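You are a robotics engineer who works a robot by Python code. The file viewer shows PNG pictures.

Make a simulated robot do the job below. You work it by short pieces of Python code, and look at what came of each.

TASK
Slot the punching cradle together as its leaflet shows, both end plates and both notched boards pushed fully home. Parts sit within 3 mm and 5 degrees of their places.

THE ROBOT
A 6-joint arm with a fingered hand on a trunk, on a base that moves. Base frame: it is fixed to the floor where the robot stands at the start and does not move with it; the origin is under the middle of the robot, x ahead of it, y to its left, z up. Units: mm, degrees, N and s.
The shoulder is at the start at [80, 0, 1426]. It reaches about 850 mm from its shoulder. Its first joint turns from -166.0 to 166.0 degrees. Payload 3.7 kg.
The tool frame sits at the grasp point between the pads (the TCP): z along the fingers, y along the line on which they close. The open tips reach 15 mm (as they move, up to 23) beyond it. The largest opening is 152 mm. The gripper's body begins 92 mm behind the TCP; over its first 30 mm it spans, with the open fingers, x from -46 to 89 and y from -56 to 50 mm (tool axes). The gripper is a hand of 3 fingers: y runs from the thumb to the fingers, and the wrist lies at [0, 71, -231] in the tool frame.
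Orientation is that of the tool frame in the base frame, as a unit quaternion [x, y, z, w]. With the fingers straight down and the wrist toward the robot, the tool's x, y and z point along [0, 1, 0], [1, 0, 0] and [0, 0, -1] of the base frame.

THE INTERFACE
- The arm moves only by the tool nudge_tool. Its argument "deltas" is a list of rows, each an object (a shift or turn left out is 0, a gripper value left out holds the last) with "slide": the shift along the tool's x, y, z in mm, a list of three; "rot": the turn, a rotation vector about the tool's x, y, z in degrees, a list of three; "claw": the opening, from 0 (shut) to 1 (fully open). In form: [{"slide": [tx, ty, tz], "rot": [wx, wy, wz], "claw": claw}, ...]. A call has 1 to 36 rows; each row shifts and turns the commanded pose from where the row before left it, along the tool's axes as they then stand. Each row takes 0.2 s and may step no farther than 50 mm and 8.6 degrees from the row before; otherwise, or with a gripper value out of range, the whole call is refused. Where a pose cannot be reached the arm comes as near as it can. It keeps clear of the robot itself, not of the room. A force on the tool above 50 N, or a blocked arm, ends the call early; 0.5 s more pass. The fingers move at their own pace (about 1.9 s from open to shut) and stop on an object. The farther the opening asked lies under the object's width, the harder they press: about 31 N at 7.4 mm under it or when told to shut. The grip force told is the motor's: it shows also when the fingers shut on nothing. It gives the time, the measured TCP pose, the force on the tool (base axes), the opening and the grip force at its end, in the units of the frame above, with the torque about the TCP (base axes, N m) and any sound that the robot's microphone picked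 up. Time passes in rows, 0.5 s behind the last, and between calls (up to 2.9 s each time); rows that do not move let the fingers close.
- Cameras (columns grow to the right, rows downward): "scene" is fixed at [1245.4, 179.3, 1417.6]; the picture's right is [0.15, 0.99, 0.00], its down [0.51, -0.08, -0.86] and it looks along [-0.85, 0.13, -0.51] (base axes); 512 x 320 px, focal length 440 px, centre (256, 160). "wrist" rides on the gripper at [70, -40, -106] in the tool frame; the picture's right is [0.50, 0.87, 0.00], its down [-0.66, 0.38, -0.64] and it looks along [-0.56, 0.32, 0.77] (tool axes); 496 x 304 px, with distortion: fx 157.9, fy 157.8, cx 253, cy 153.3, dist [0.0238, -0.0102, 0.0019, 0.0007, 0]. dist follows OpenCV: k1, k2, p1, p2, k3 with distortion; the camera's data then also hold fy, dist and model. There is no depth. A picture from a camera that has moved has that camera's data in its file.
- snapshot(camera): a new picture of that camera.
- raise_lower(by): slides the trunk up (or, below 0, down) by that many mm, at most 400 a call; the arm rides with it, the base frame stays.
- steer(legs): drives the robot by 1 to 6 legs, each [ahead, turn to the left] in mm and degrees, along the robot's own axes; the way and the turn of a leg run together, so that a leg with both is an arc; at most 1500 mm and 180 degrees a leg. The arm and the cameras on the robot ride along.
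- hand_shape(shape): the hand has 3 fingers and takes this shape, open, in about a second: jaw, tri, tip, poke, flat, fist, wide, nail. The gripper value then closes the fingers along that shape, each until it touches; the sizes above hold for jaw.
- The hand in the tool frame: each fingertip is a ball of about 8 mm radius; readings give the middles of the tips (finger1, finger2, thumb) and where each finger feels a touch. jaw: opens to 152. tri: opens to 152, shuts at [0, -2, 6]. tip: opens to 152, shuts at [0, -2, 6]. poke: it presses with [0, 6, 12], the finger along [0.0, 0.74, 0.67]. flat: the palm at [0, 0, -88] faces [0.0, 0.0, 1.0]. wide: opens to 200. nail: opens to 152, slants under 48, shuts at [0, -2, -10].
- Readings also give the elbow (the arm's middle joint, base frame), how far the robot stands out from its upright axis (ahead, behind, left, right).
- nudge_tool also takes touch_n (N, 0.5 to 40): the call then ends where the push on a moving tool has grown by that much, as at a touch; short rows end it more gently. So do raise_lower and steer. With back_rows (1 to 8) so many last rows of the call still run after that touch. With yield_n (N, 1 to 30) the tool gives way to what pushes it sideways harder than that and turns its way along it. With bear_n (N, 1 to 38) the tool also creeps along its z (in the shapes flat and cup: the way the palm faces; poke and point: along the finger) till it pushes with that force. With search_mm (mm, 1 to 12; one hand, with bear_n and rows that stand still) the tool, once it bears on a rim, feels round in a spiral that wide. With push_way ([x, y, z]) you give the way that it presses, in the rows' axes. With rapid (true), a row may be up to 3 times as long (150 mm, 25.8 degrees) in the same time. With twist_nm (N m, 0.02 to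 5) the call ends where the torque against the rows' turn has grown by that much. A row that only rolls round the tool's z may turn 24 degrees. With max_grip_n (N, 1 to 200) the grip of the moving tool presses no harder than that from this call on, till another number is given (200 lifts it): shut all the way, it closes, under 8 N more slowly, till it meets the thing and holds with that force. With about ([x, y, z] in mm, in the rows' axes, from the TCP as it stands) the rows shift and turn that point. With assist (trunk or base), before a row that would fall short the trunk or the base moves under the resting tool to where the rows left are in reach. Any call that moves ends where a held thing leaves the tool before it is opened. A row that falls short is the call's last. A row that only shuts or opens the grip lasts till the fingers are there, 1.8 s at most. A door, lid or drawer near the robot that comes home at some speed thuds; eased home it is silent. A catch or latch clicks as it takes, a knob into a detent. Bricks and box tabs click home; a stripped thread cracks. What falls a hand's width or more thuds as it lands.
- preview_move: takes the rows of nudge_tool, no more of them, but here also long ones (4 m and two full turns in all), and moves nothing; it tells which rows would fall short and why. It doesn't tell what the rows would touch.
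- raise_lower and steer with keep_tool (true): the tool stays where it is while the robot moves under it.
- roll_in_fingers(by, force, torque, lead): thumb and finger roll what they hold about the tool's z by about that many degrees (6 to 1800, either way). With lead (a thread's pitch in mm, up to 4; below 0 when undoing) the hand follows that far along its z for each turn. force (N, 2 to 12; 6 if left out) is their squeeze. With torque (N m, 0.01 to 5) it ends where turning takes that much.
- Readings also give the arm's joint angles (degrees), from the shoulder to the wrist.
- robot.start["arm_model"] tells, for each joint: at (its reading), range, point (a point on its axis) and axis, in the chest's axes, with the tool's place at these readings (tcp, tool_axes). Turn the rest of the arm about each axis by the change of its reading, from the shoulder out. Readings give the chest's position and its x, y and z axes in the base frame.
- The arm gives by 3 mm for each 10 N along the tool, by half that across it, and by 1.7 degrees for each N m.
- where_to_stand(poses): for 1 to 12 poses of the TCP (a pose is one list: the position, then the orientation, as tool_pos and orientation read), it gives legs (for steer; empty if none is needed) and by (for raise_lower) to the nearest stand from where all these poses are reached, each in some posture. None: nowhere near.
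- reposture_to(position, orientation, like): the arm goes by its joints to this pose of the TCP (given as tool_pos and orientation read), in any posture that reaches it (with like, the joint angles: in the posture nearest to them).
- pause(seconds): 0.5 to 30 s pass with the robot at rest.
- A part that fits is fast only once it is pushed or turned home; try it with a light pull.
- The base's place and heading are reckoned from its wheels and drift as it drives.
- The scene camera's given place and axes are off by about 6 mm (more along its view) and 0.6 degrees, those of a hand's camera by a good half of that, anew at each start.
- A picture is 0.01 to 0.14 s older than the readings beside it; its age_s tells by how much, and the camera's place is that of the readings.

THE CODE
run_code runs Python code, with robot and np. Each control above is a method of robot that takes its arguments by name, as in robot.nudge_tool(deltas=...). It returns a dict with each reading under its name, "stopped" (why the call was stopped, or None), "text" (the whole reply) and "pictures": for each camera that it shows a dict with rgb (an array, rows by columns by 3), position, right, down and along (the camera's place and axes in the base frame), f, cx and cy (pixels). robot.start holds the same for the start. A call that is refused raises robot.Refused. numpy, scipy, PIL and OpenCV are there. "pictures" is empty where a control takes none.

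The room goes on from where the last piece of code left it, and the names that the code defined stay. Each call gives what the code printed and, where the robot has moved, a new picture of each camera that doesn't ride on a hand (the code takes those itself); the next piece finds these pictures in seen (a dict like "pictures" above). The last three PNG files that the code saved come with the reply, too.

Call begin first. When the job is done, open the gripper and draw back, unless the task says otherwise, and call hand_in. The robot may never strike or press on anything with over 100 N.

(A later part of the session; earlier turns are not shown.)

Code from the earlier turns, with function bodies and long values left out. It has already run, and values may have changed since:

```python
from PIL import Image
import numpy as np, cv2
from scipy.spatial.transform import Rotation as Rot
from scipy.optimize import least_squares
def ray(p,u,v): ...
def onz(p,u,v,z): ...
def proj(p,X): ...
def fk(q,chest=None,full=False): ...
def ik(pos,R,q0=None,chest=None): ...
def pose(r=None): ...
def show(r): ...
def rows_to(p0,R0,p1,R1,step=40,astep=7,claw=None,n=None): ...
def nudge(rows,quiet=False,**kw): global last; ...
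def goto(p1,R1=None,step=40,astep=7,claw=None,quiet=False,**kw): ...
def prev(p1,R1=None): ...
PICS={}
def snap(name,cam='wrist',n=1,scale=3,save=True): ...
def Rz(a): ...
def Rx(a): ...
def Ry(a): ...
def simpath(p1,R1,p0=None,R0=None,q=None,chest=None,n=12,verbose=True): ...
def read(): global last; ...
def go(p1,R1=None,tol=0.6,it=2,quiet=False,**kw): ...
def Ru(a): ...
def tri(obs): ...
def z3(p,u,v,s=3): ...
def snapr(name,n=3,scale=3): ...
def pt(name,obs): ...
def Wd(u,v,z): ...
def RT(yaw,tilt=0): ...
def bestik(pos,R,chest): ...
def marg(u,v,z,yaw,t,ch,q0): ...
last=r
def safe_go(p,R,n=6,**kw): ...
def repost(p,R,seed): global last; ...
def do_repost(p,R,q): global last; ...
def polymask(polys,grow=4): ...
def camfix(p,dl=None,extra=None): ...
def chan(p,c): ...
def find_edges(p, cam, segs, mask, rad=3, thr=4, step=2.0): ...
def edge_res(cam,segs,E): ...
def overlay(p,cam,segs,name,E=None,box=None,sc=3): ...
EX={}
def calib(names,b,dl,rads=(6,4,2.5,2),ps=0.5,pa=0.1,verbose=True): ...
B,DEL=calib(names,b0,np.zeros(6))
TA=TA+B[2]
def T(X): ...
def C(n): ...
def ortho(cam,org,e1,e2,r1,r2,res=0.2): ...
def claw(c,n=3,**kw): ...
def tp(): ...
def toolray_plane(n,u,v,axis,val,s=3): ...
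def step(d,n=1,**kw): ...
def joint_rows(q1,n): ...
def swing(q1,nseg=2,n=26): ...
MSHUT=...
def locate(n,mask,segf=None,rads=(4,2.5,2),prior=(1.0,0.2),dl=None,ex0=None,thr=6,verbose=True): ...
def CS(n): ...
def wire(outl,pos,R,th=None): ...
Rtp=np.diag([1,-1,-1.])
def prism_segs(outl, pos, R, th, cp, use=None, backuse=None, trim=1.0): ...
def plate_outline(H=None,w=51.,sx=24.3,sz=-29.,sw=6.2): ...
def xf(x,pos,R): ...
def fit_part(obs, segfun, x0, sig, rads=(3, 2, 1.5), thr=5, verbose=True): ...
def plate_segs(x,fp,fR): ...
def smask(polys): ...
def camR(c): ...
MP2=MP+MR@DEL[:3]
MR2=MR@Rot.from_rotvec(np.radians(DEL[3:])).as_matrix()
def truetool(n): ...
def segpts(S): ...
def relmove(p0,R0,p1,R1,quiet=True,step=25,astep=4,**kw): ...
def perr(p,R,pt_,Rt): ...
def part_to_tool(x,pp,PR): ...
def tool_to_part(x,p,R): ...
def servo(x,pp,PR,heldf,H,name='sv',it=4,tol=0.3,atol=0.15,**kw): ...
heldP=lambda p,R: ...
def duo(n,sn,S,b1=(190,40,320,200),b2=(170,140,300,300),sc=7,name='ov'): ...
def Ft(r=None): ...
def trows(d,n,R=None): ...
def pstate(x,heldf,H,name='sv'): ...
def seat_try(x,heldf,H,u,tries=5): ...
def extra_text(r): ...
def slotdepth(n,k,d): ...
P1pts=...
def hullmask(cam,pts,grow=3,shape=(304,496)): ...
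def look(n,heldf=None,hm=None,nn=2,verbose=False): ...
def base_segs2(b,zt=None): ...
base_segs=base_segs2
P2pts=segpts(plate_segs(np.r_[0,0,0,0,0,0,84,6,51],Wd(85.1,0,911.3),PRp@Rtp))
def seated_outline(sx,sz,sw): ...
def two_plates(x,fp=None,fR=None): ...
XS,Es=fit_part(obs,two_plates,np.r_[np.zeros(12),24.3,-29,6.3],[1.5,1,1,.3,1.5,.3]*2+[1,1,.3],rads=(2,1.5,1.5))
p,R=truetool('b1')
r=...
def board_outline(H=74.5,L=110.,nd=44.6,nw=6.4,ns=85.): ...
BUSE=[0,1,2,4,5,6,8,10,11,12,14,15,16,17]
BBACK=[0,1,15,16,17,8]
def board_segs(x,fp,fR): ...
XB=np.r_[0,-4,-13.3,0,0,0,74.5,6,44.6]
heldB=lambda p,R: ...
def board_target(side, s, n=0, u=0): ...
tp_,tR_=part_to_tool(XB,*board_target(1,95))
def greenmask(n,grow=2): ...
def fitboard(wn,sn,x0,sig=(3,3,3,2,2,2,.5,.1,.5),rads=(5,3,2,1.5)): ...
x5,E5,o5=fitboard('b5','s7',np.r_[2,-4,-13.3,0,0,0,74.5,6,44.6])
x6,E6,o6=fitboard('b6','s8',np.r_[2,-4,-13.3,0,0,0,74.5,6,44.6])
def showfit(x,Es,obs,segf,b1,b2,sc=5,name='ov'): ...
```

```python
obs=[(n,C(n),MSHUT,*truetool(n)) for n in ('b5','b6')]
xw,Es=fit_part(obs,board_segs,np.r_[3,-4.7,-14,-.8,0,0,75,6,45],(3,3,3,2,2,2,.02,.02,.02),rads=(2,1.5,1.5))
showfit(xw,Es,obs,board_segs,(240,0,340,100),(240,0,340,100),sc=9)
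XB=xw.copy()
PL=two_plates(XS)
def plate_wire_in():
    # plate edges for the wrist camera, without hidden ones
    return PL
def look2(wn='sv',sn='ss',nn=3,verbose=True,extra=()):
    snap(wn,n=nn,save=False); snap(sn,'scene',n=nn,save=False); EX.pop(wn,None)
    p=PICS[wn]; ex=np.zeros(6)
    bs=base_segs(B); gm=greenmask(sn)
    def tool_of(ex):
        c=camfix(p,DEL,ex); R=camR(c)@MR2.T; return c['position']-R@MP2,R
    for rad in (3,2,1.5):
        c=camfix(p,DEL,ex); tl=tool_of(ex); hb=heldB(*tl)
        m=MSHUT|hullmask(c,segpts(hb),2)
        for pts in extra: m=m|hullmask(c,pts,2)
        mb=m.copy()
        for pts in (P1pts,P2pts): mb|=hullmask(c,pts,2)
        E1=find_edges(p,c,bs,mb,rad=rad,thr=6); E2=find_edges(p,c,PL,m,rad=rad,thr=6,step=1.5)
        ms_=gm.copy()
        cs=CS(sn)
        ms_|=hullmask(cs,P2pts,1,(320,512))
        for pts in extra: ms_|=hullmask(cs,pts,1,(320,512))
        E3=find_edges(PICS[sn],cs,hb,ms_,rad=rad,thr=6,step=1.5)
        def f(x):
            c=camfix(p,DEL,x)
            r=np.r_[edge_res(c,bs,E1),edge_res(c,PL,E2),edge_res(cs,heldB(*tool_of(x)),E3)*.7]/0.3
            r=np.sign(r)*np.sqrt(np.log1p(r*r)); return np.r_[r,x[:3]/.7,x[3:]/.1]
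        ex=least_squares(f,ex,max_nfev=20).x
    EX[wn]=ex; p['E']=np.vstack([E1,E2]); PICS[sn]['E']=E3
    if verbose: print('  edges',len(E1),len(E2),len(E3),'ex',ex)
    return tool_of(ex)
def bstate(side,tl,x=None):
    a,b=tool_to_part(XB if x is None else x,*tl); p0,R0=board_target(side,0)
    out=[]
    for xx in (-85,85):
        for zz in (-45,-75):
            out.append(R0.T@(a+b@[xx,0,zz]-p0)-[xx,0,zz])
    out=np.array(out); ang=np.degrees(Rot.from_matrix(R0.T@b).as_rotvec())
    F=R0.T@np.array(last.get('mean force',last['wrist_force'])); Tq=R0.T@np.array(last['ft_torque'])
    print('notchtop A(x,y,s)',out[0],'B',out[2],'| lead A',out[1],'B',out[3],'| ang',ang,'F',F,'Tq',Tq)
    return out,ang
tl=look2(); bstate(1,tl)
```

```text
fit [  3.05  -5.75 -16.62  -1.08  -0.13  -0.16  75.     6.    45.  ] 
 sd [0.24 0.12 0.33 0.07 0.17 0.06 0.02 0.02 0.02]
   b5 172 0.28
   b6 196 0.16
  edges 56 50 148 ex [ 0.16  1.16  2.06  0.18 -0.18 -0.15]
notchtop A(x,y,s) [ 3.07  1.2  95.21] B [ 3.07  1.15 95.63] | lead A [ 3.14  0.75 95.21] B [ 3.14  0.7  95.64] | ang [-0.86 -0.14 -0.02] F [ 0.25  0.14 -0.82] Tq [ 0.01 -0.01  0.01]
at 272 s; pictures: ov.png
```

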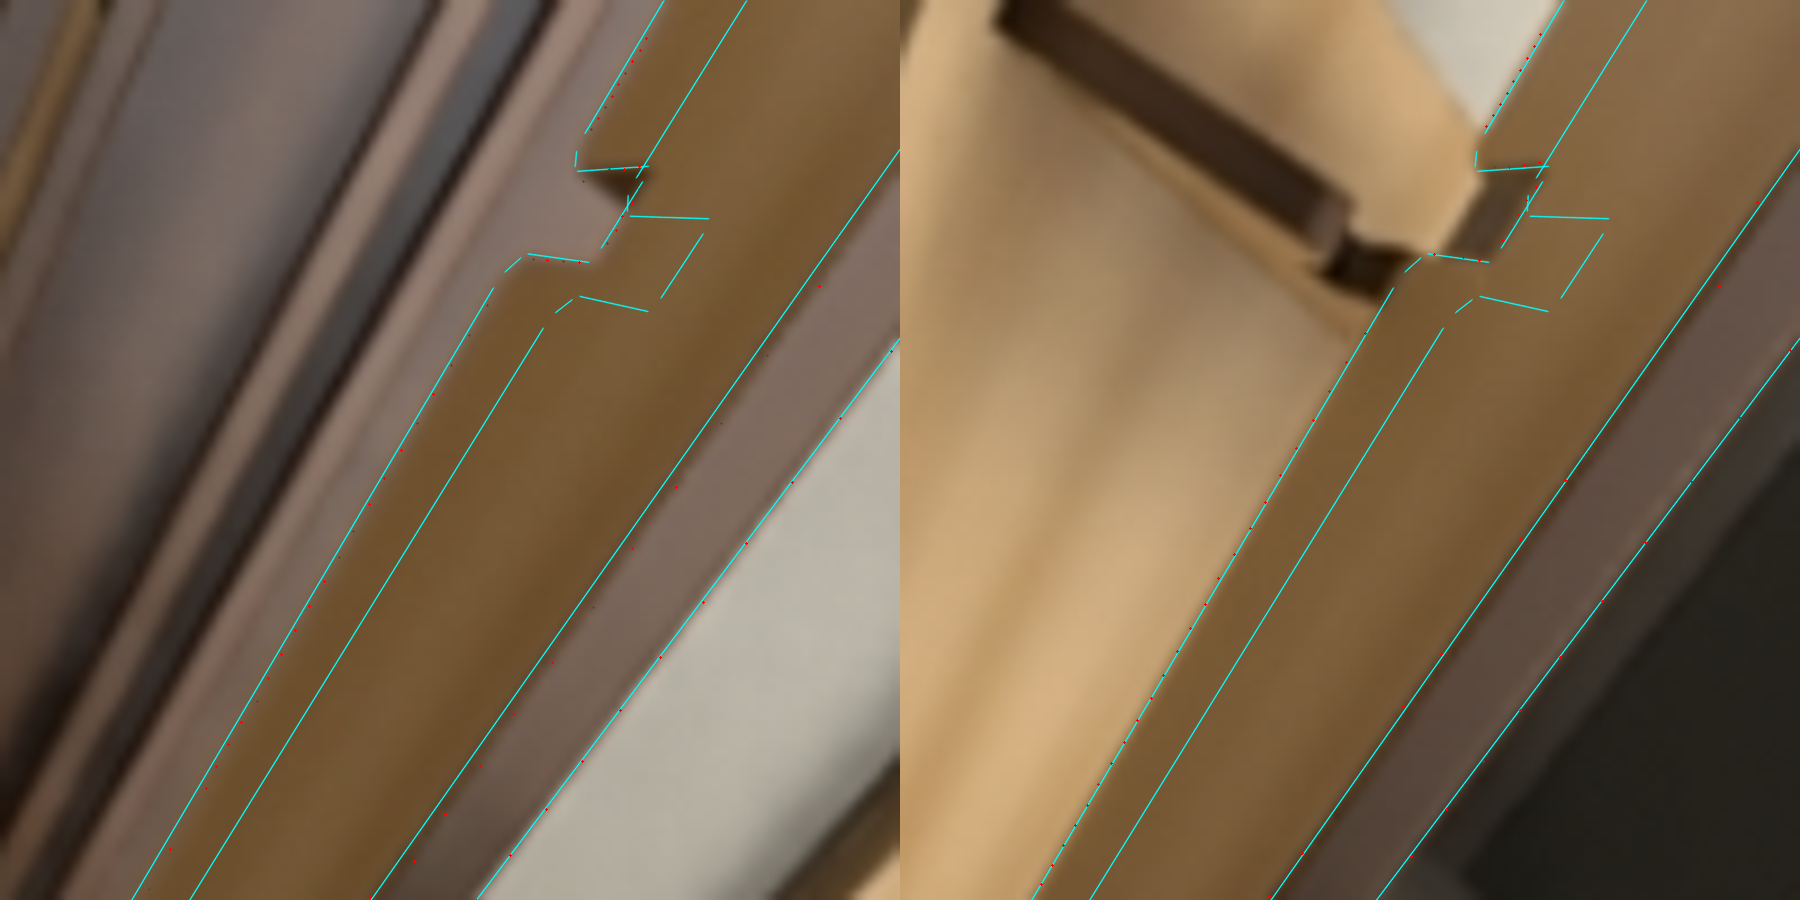

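```python
obs=[(n,C(n),MSHUT,*truetool(n)) for n in ('b5','b6')]+[('s7',CS('s7'),greenmask('s7'),*truetool('b5')),('s8',CS('s8'),greenmask('s8'),*truetool('b6'))]
XB,Es=fit_part(obs,board_segs,np.r_[2.7,-4.9,-14.5,-.9,0,0,75,6,45],(3,3,3,2,2,2,.02,.02,.02),rads=(2,1.5,1.5))
tl=look2(); bstate(1,tl)
relmove(*tl,*part_to_tool(XB,*board_target(1,72)),step=10,touch_n=3)
tl=look2(); bstate(1,tl)
def duoB(b1=(190,0,370,220),b2=(190,110,370,320),sc=5):
    S=heldB(*truetool('sv'))+PL
    f=lambda S:np.hstack([overlay(PICS['sv'],C('sv'),S,None,box=b1,sc=sc)[:1050],overlay(PICS['ss'],CS('ss'),S,None,box=b2,sc=sc)[:1050]])
    Image.fromarray(f(S)).save('ov.png'); Image.fromarray(f([])).save('ov2.png')
duoB()
```

```text
fit [  2.07  -5.19 -15.15  -0.87  -0.31  -0.05  74.99   6.01  45.  ] 
 sd [0.11 0.03 0.08 0.04 0.06 0.02 0.02 0.02 0.02]
   b5 175 0.24
   b6 191 0.16
   s7 136 0.41
   s8 148 0.17
  edges 56 51 147 ex [-1.23  0.89  0.54 -0.09  0.11 -0.05]
notchtop A(x,y,s) [ 2.11  1.53 95.5 ] B [ 2.11  1.49 95.08] | lead A [ 2.04  0.99 95.51] B [ 2.04  0.95 95.09] | ang [-1.04  0.14 -0.01] F [ 0.25  0.14 -0.82] Tq [ 0.01 -0.01  0.01]
  edges 51 48 149 ex [-0.87  0.4   1.27 -0.2   0.22 -0.1 ]
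notchtop A(x,y,s) [-0.08  1.   72.61] B [-0.08  0.68 72.73] | lead A [-0.06  0.92 72.61] B [-0.06  0.59 72.74] | ang [-0.17 -0.04 -0.11] F [-0.34  0.12 -0.49] Tq [ 0.02 -0.03  0.01]
at 274 s; pictures: scene, ov.png, ov2.png
```

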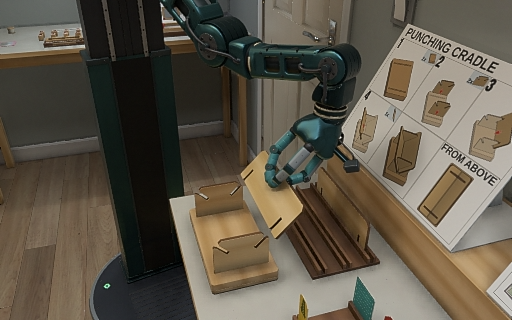

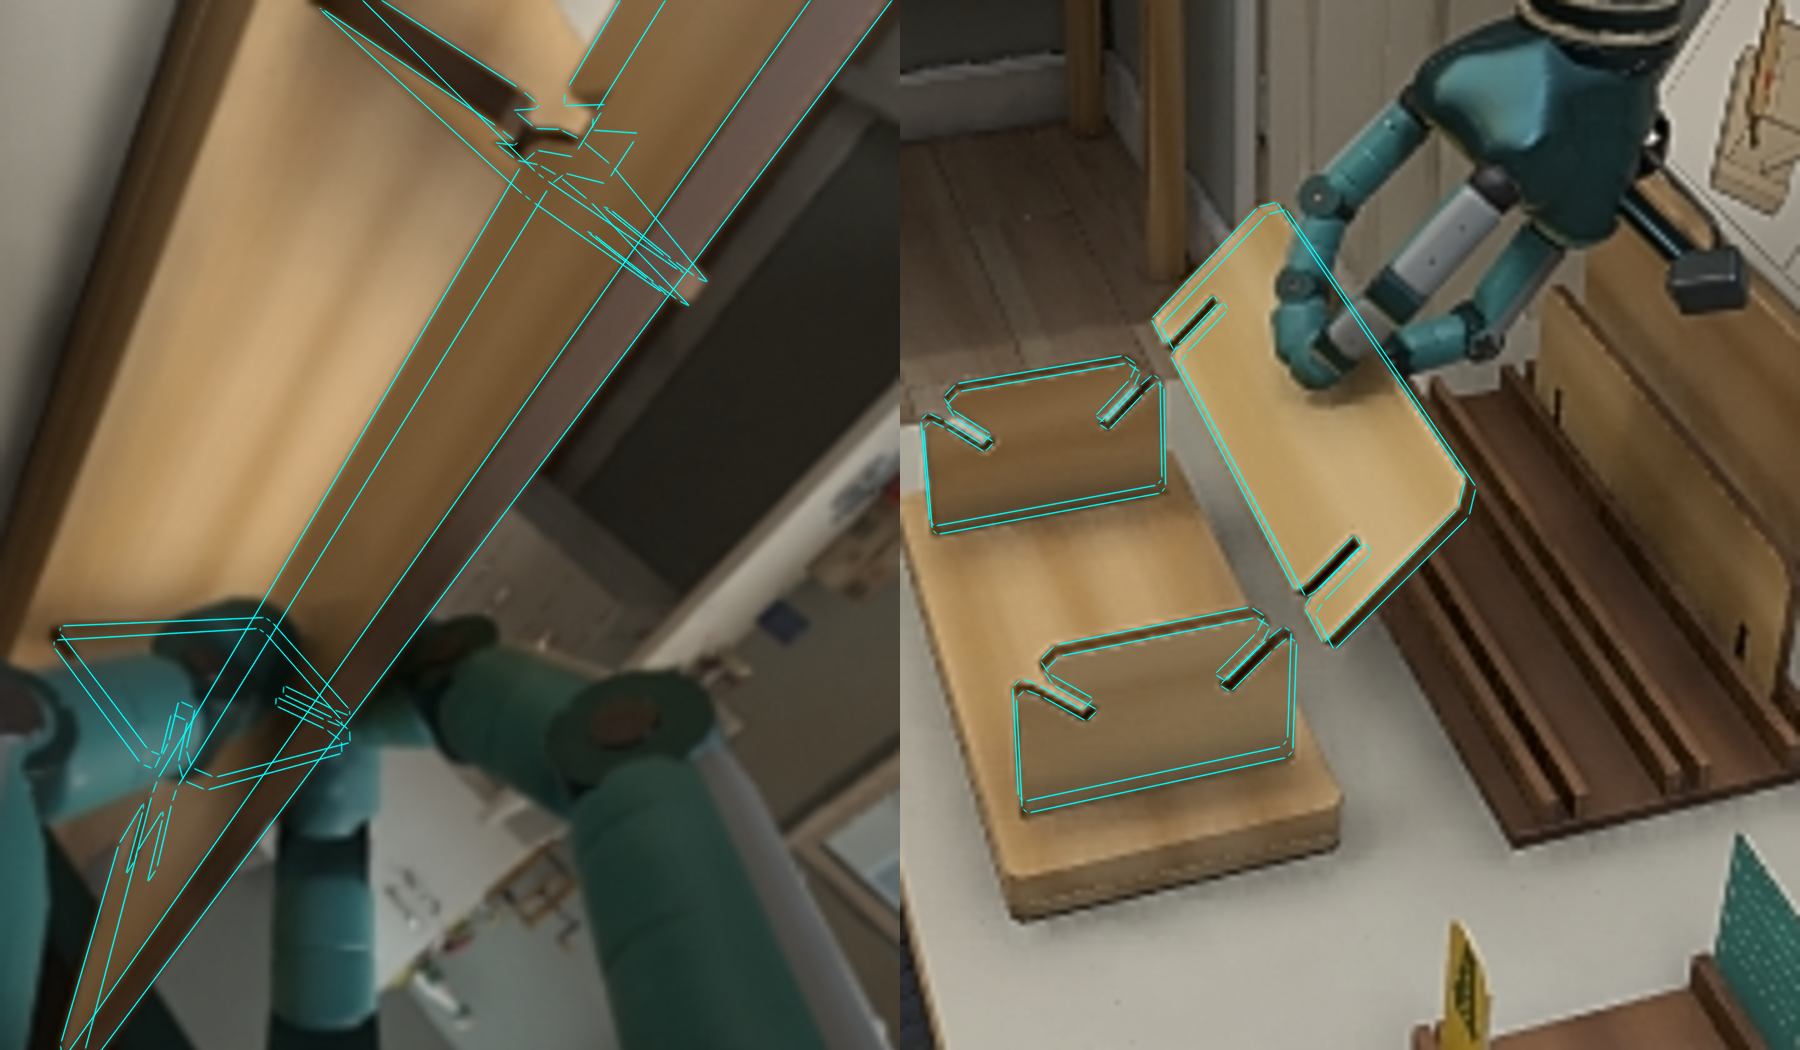

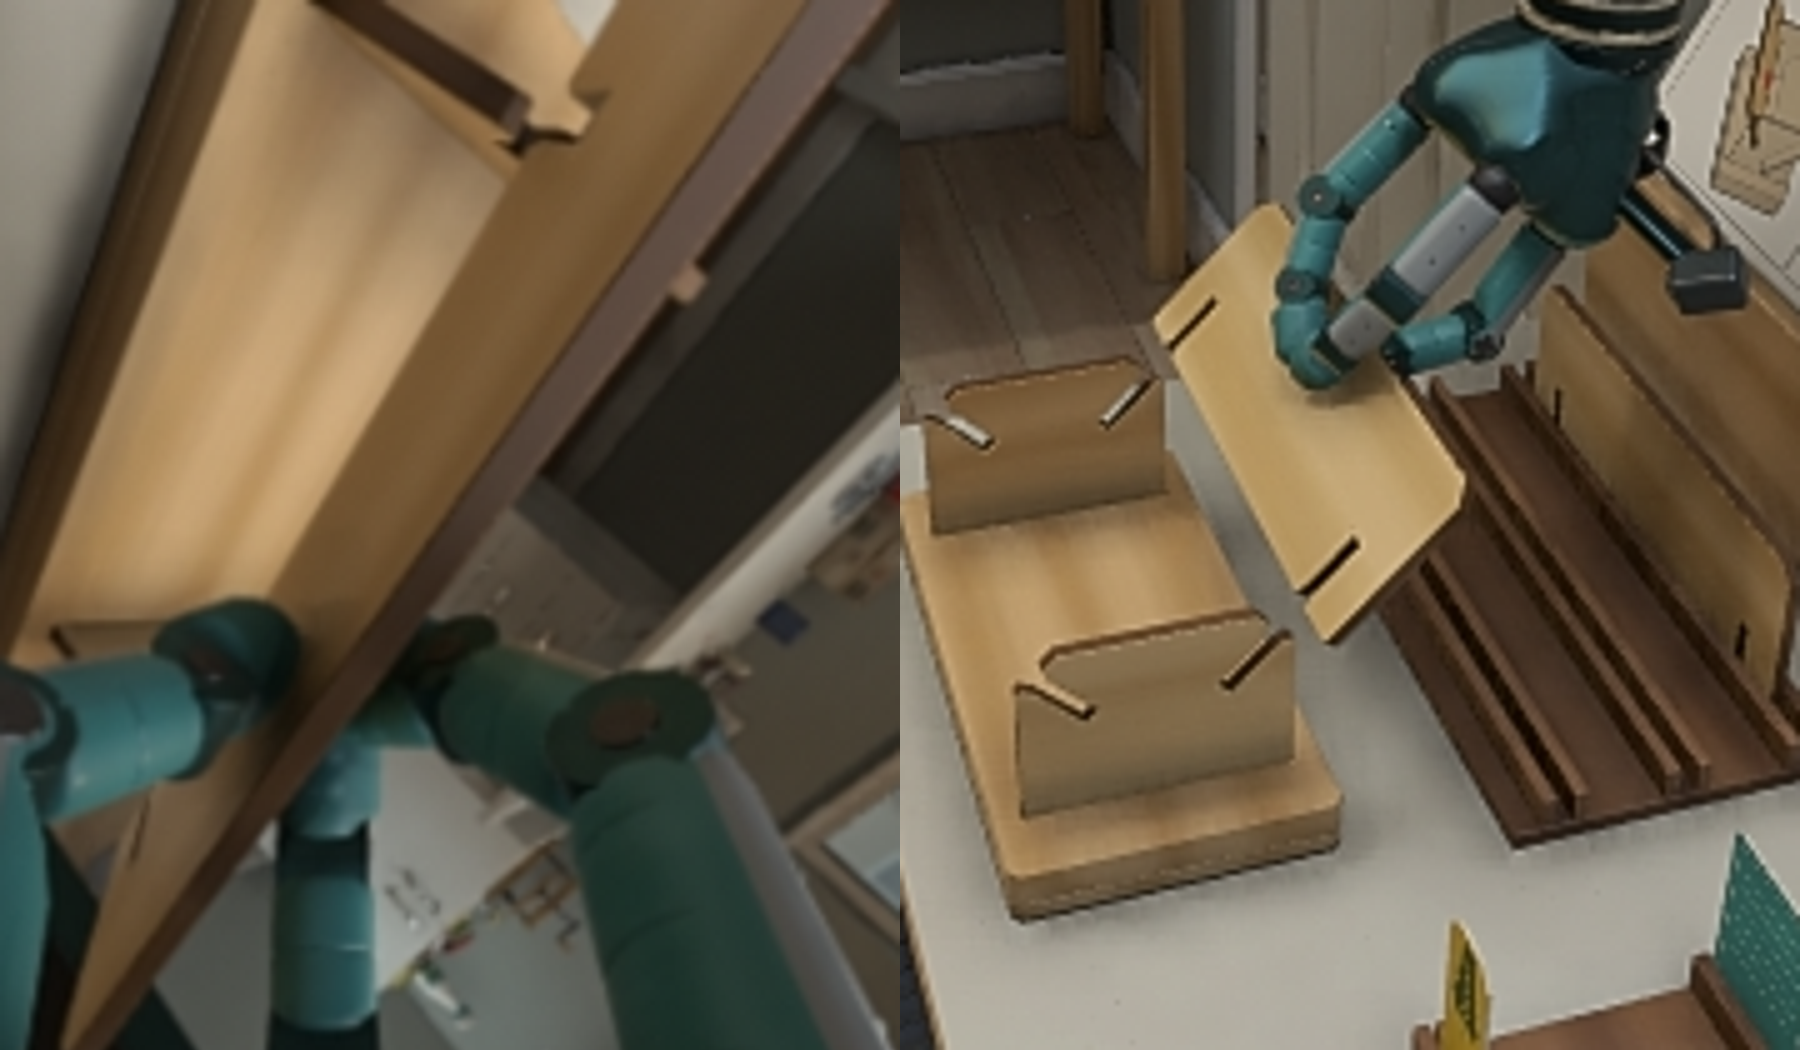

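```python
def advance(side,tl,s,u=0,n=0,step=2.5,pre=True,**kw):
    out,ang=bstate(side,tl); s0=out[:,2].mean()
    p1,R1=part_to_tool(XB,*board_target(side,s0-2,n,u)); p2,R2=part_to_tool(XB,*board_target(side,s,n,u))
    rows=rows_to(*tl,p1,R1,n=2)+rows_to(p1,R1,p2,R2,step)
    r=nudge(rows,quiet=True,**kw); print('stopped:',r['stopped'],extra_text(r)); read()
    tl=look2(extra=EXTRA); bstate(side,tl); return tl
EXTRA=[]
tl=advance(1,tl,38,u=-0.7,touch_n=2.5)
duoB()
```

```text
notchtop A(x,y,s) [-0.08  1.   72.61] B [-0.08  0.68 72.73] | lead A [-0.06  0.92 72.61] B [-0.06  0.59 72.74] | ang [-0.17 -0.04 -0.11] F [-0.34  0.12 -0.49] Tq [ 0.02 -0.03  0.01]
stopped: None []
  edges 31 61 116 ex [-1.33  0.06  0.5  -0.14  0.26 -0.14]
notchtop A(x,y,s) [ 0.23 -0.52 39.02] B [ 0.23  0.09 39.56] | lead A [ 0.33 -0.36 39.02] B [ 0.32  0.24 39.56] | ang [ 0.29 -0.18  0.21] F [-0.28  0.22 -0.32] Tq [0.01 0.01 0.04]
at 278 s; pictures: scene, ov.png, ov2.png
```

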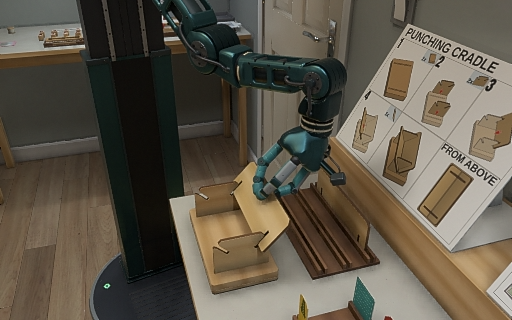

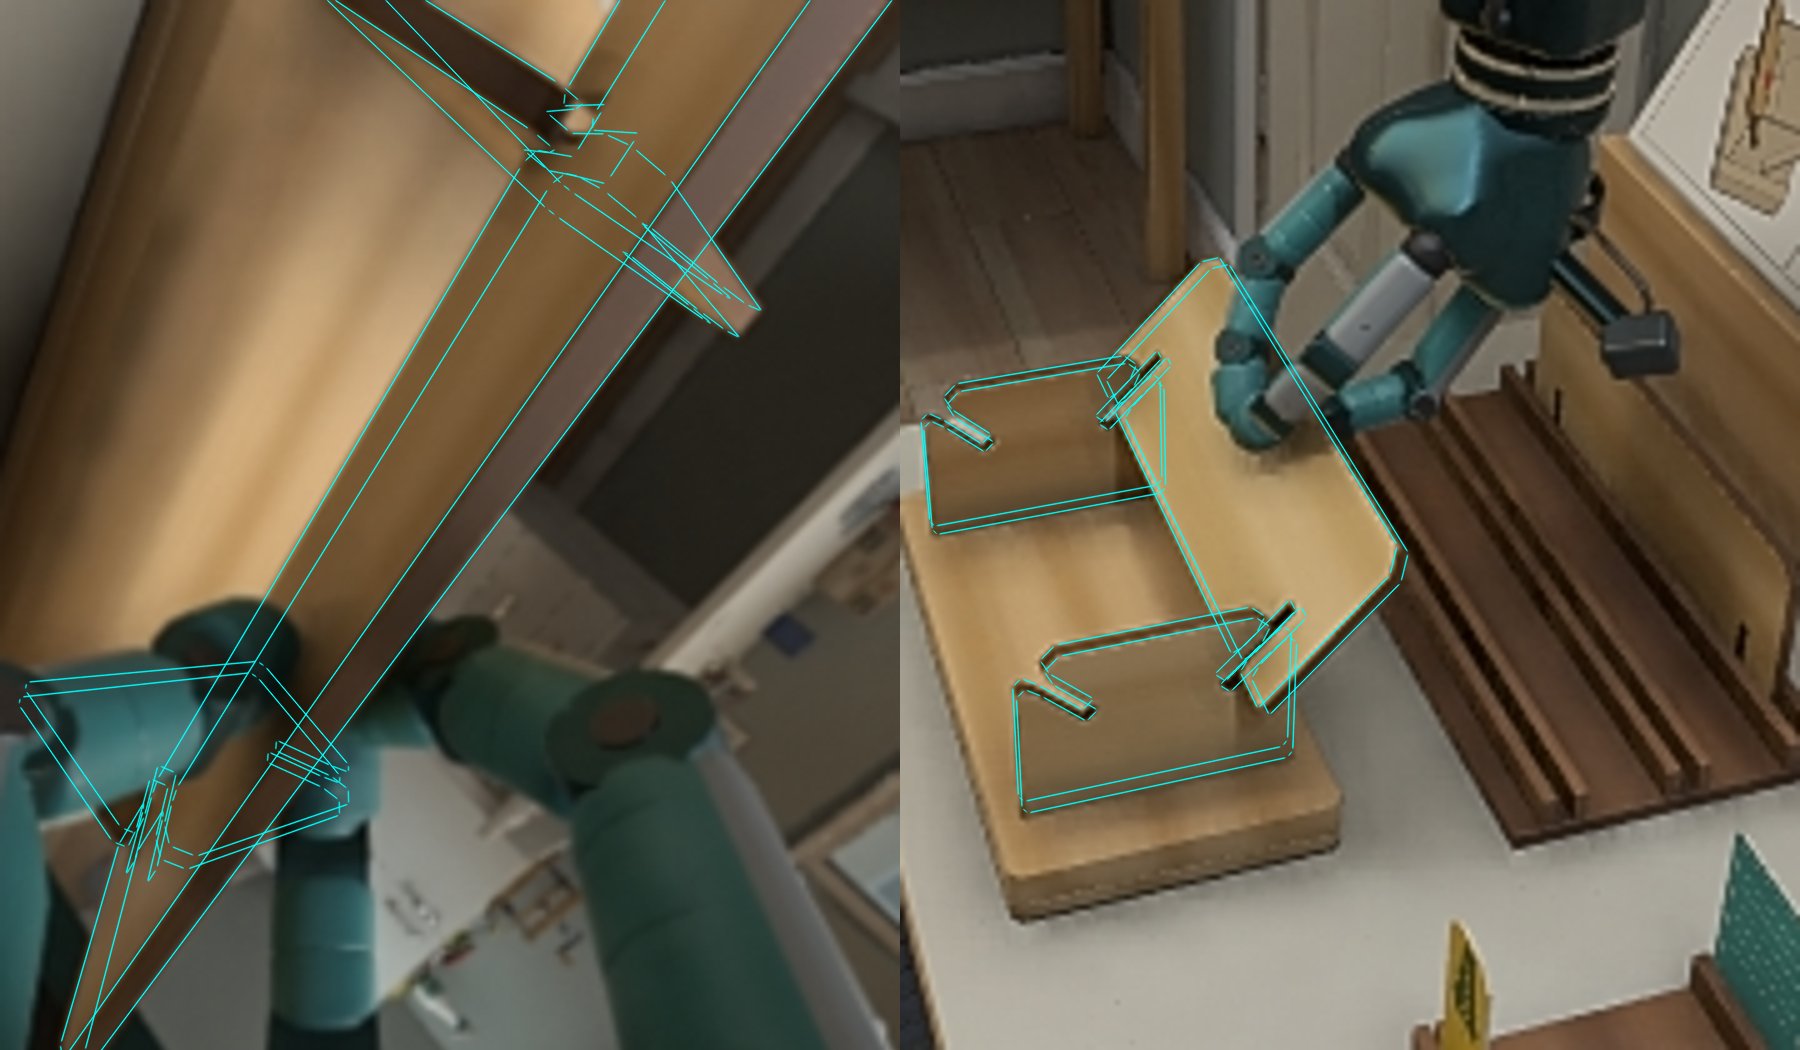

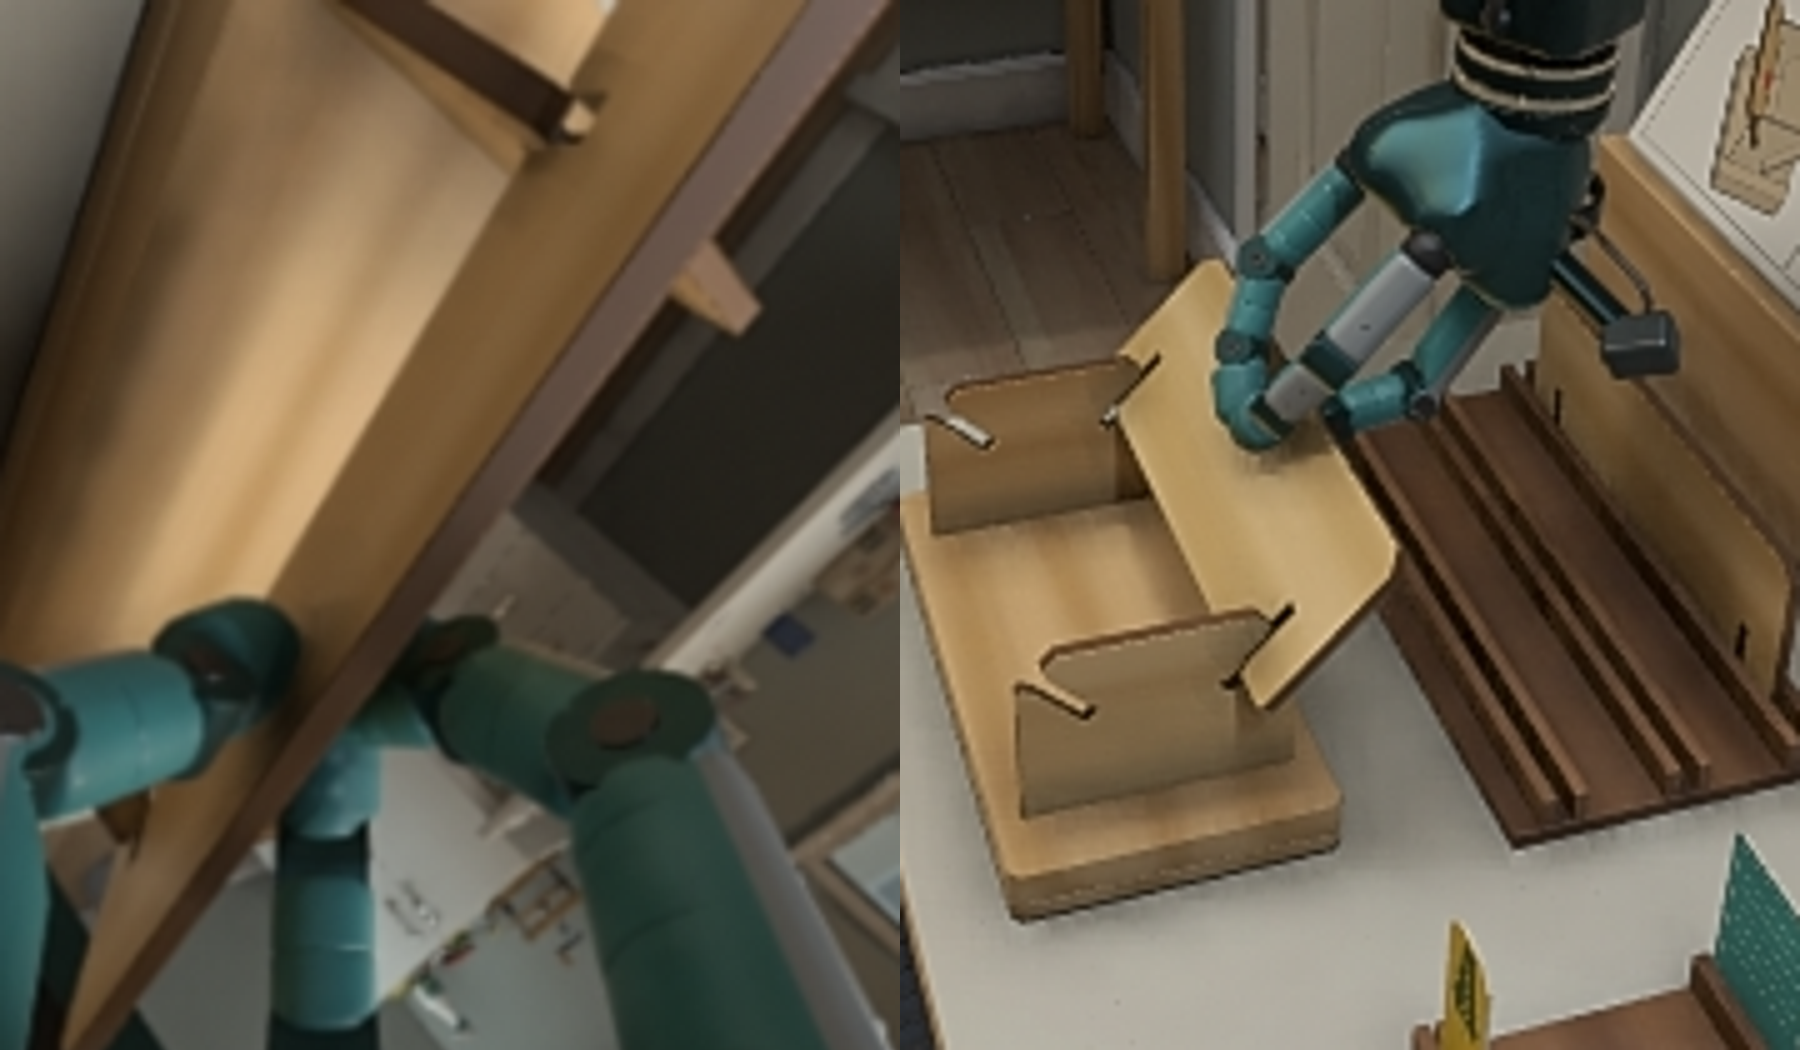

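```python
tl=advance(1,tl,15,u=-0.7,step=1.5,touch_n=3)
duoB()
```

```text
notchtop A(x,y,s) [ 0.23 -0.52 39.02] B [ 0.23  0.09 39.56] | lead A [ 0.33 -0.36 39.02] B [ 0.32  0.24 39.56] | ang [ 0.29 -0.18  0.21] F [-0.28  0.22 -0.32] Tq [0.01 0.01 0.04]
stopped: stopped in row 17: the force on the tool changed by as much as was asked; the commanded pose now lies on the row's line, as far along as the tool got ["stopped in row 17: the force on the tool changed by as much as was asked; the commanded pose now lies on the row's line, as far along as the tool got"]
  edges 37 84 89 ex [-1.5   0.39  1.05 -0.09  0.04 -0.13]
notchtop A(x,y,s) [-0.74  0.52 13.86] B [-0.74  0.71 14.1 ] | lead A [-0.7   0.67 13.86] B [-0.7   0.86 14.1 ] | ang [ 0.28 -0.08  0.06] F [-0.11 -0.88  0.11] Tq [-0.05  0.01 -0.06]
at 283 s; pictures: scene, ov.png, ov2.png
```

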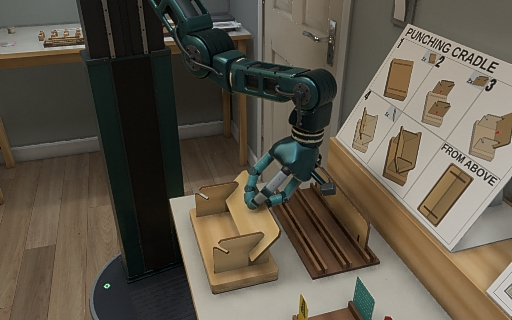

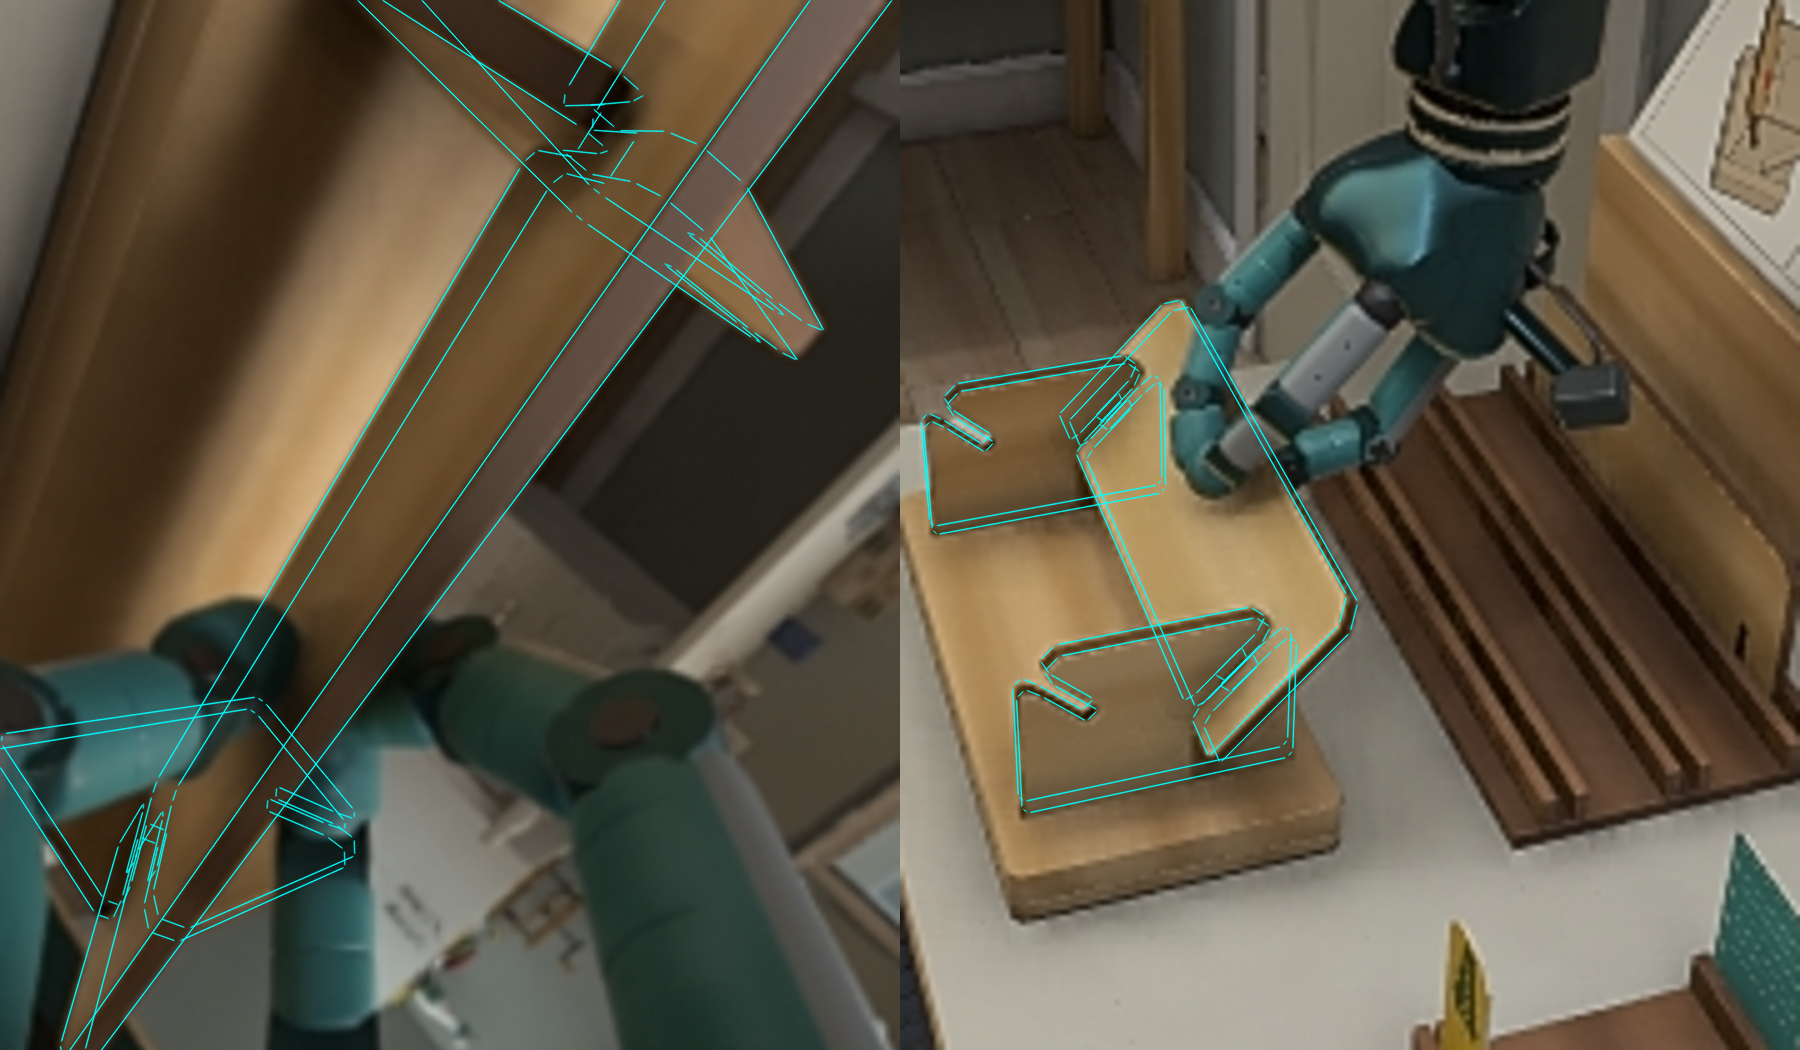

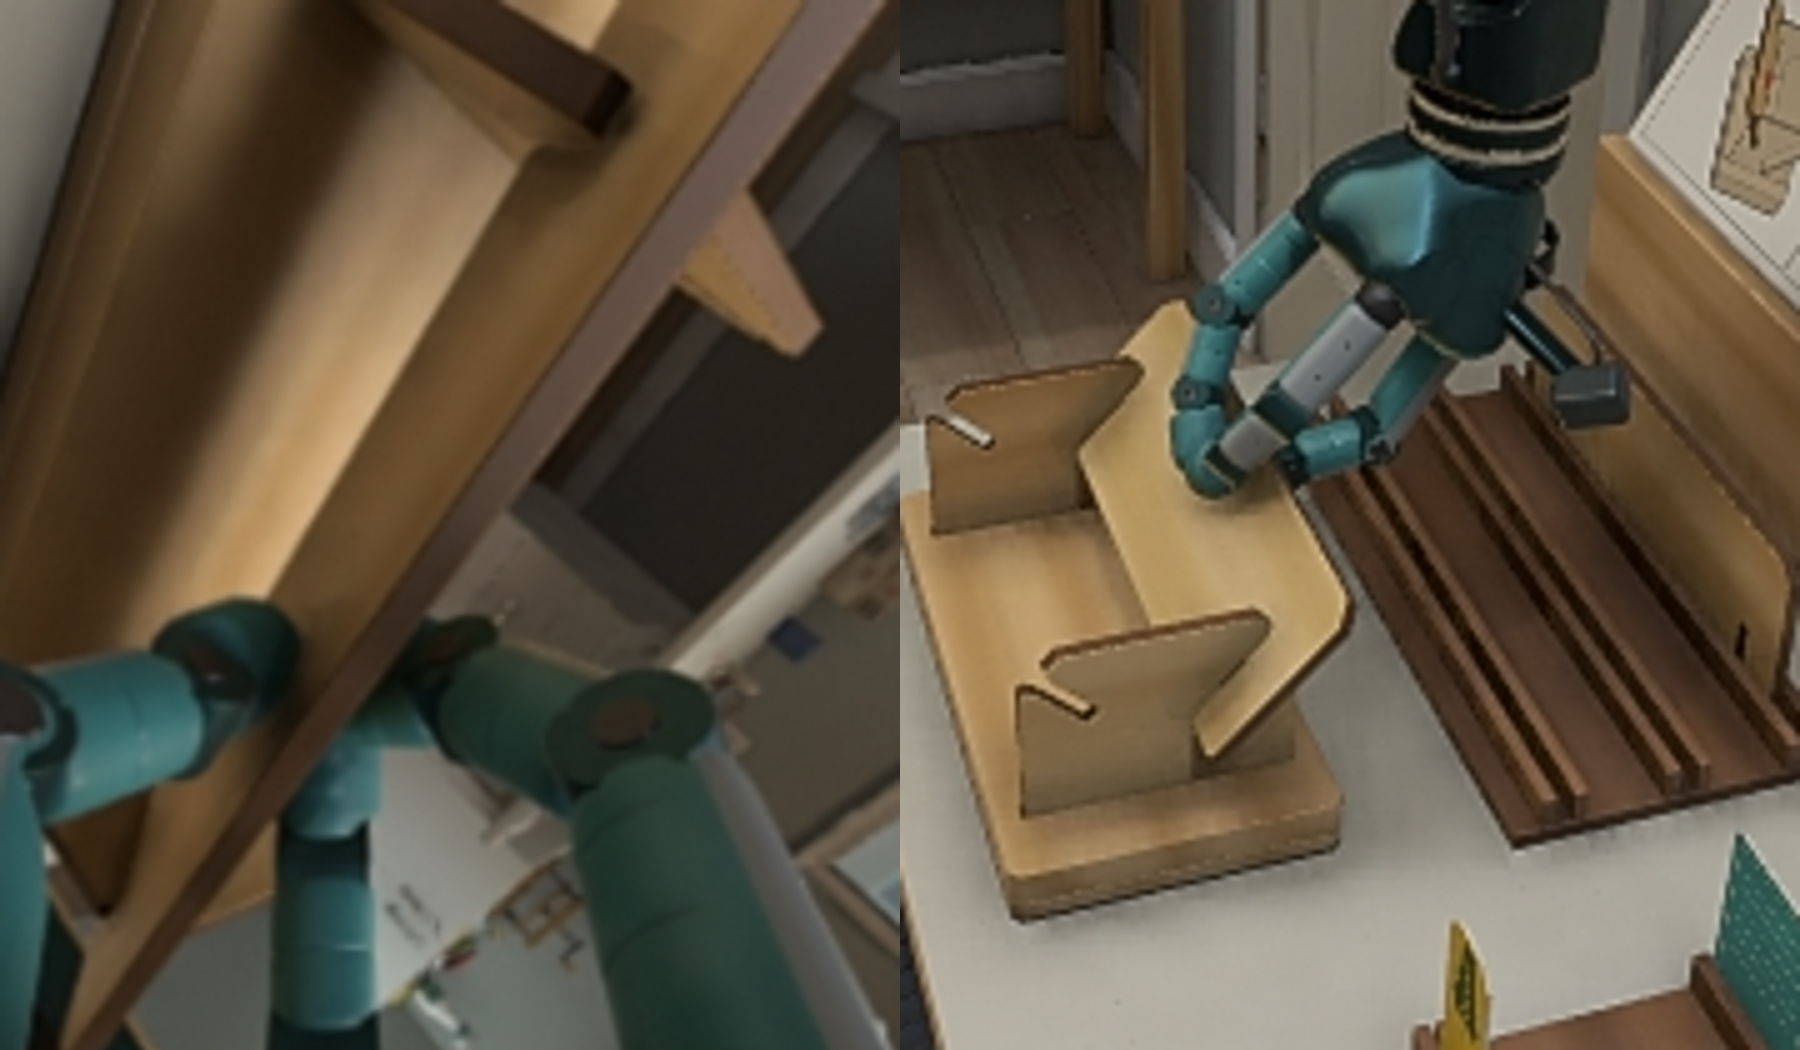

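```python
r=nudge([{}]*18,bear_n=3.5,quiet=True); print(r['stopped'],extra_text(r)); read()
tl=look2(); bstate(1,tl)
duoB()
```

```text
None []
  edges 35 84 79 ex [-1.19  1.48  0.3  -0.01  0.06 -0.05]
notchtop A(x,y,s) [-1.09  0.82  0.68] B [-1.09  0.78  1.07] | lead A [-1.02  1.    0.68] B [-1.02  0.96  1.07] | ang [ 0.34 -0.13 -0.01] F [-0.16 -2.24  0.31] Tq [-0.04 -0.   -0.  ]
at 288 s; pictures: scene, ov.png, ov2.png
```

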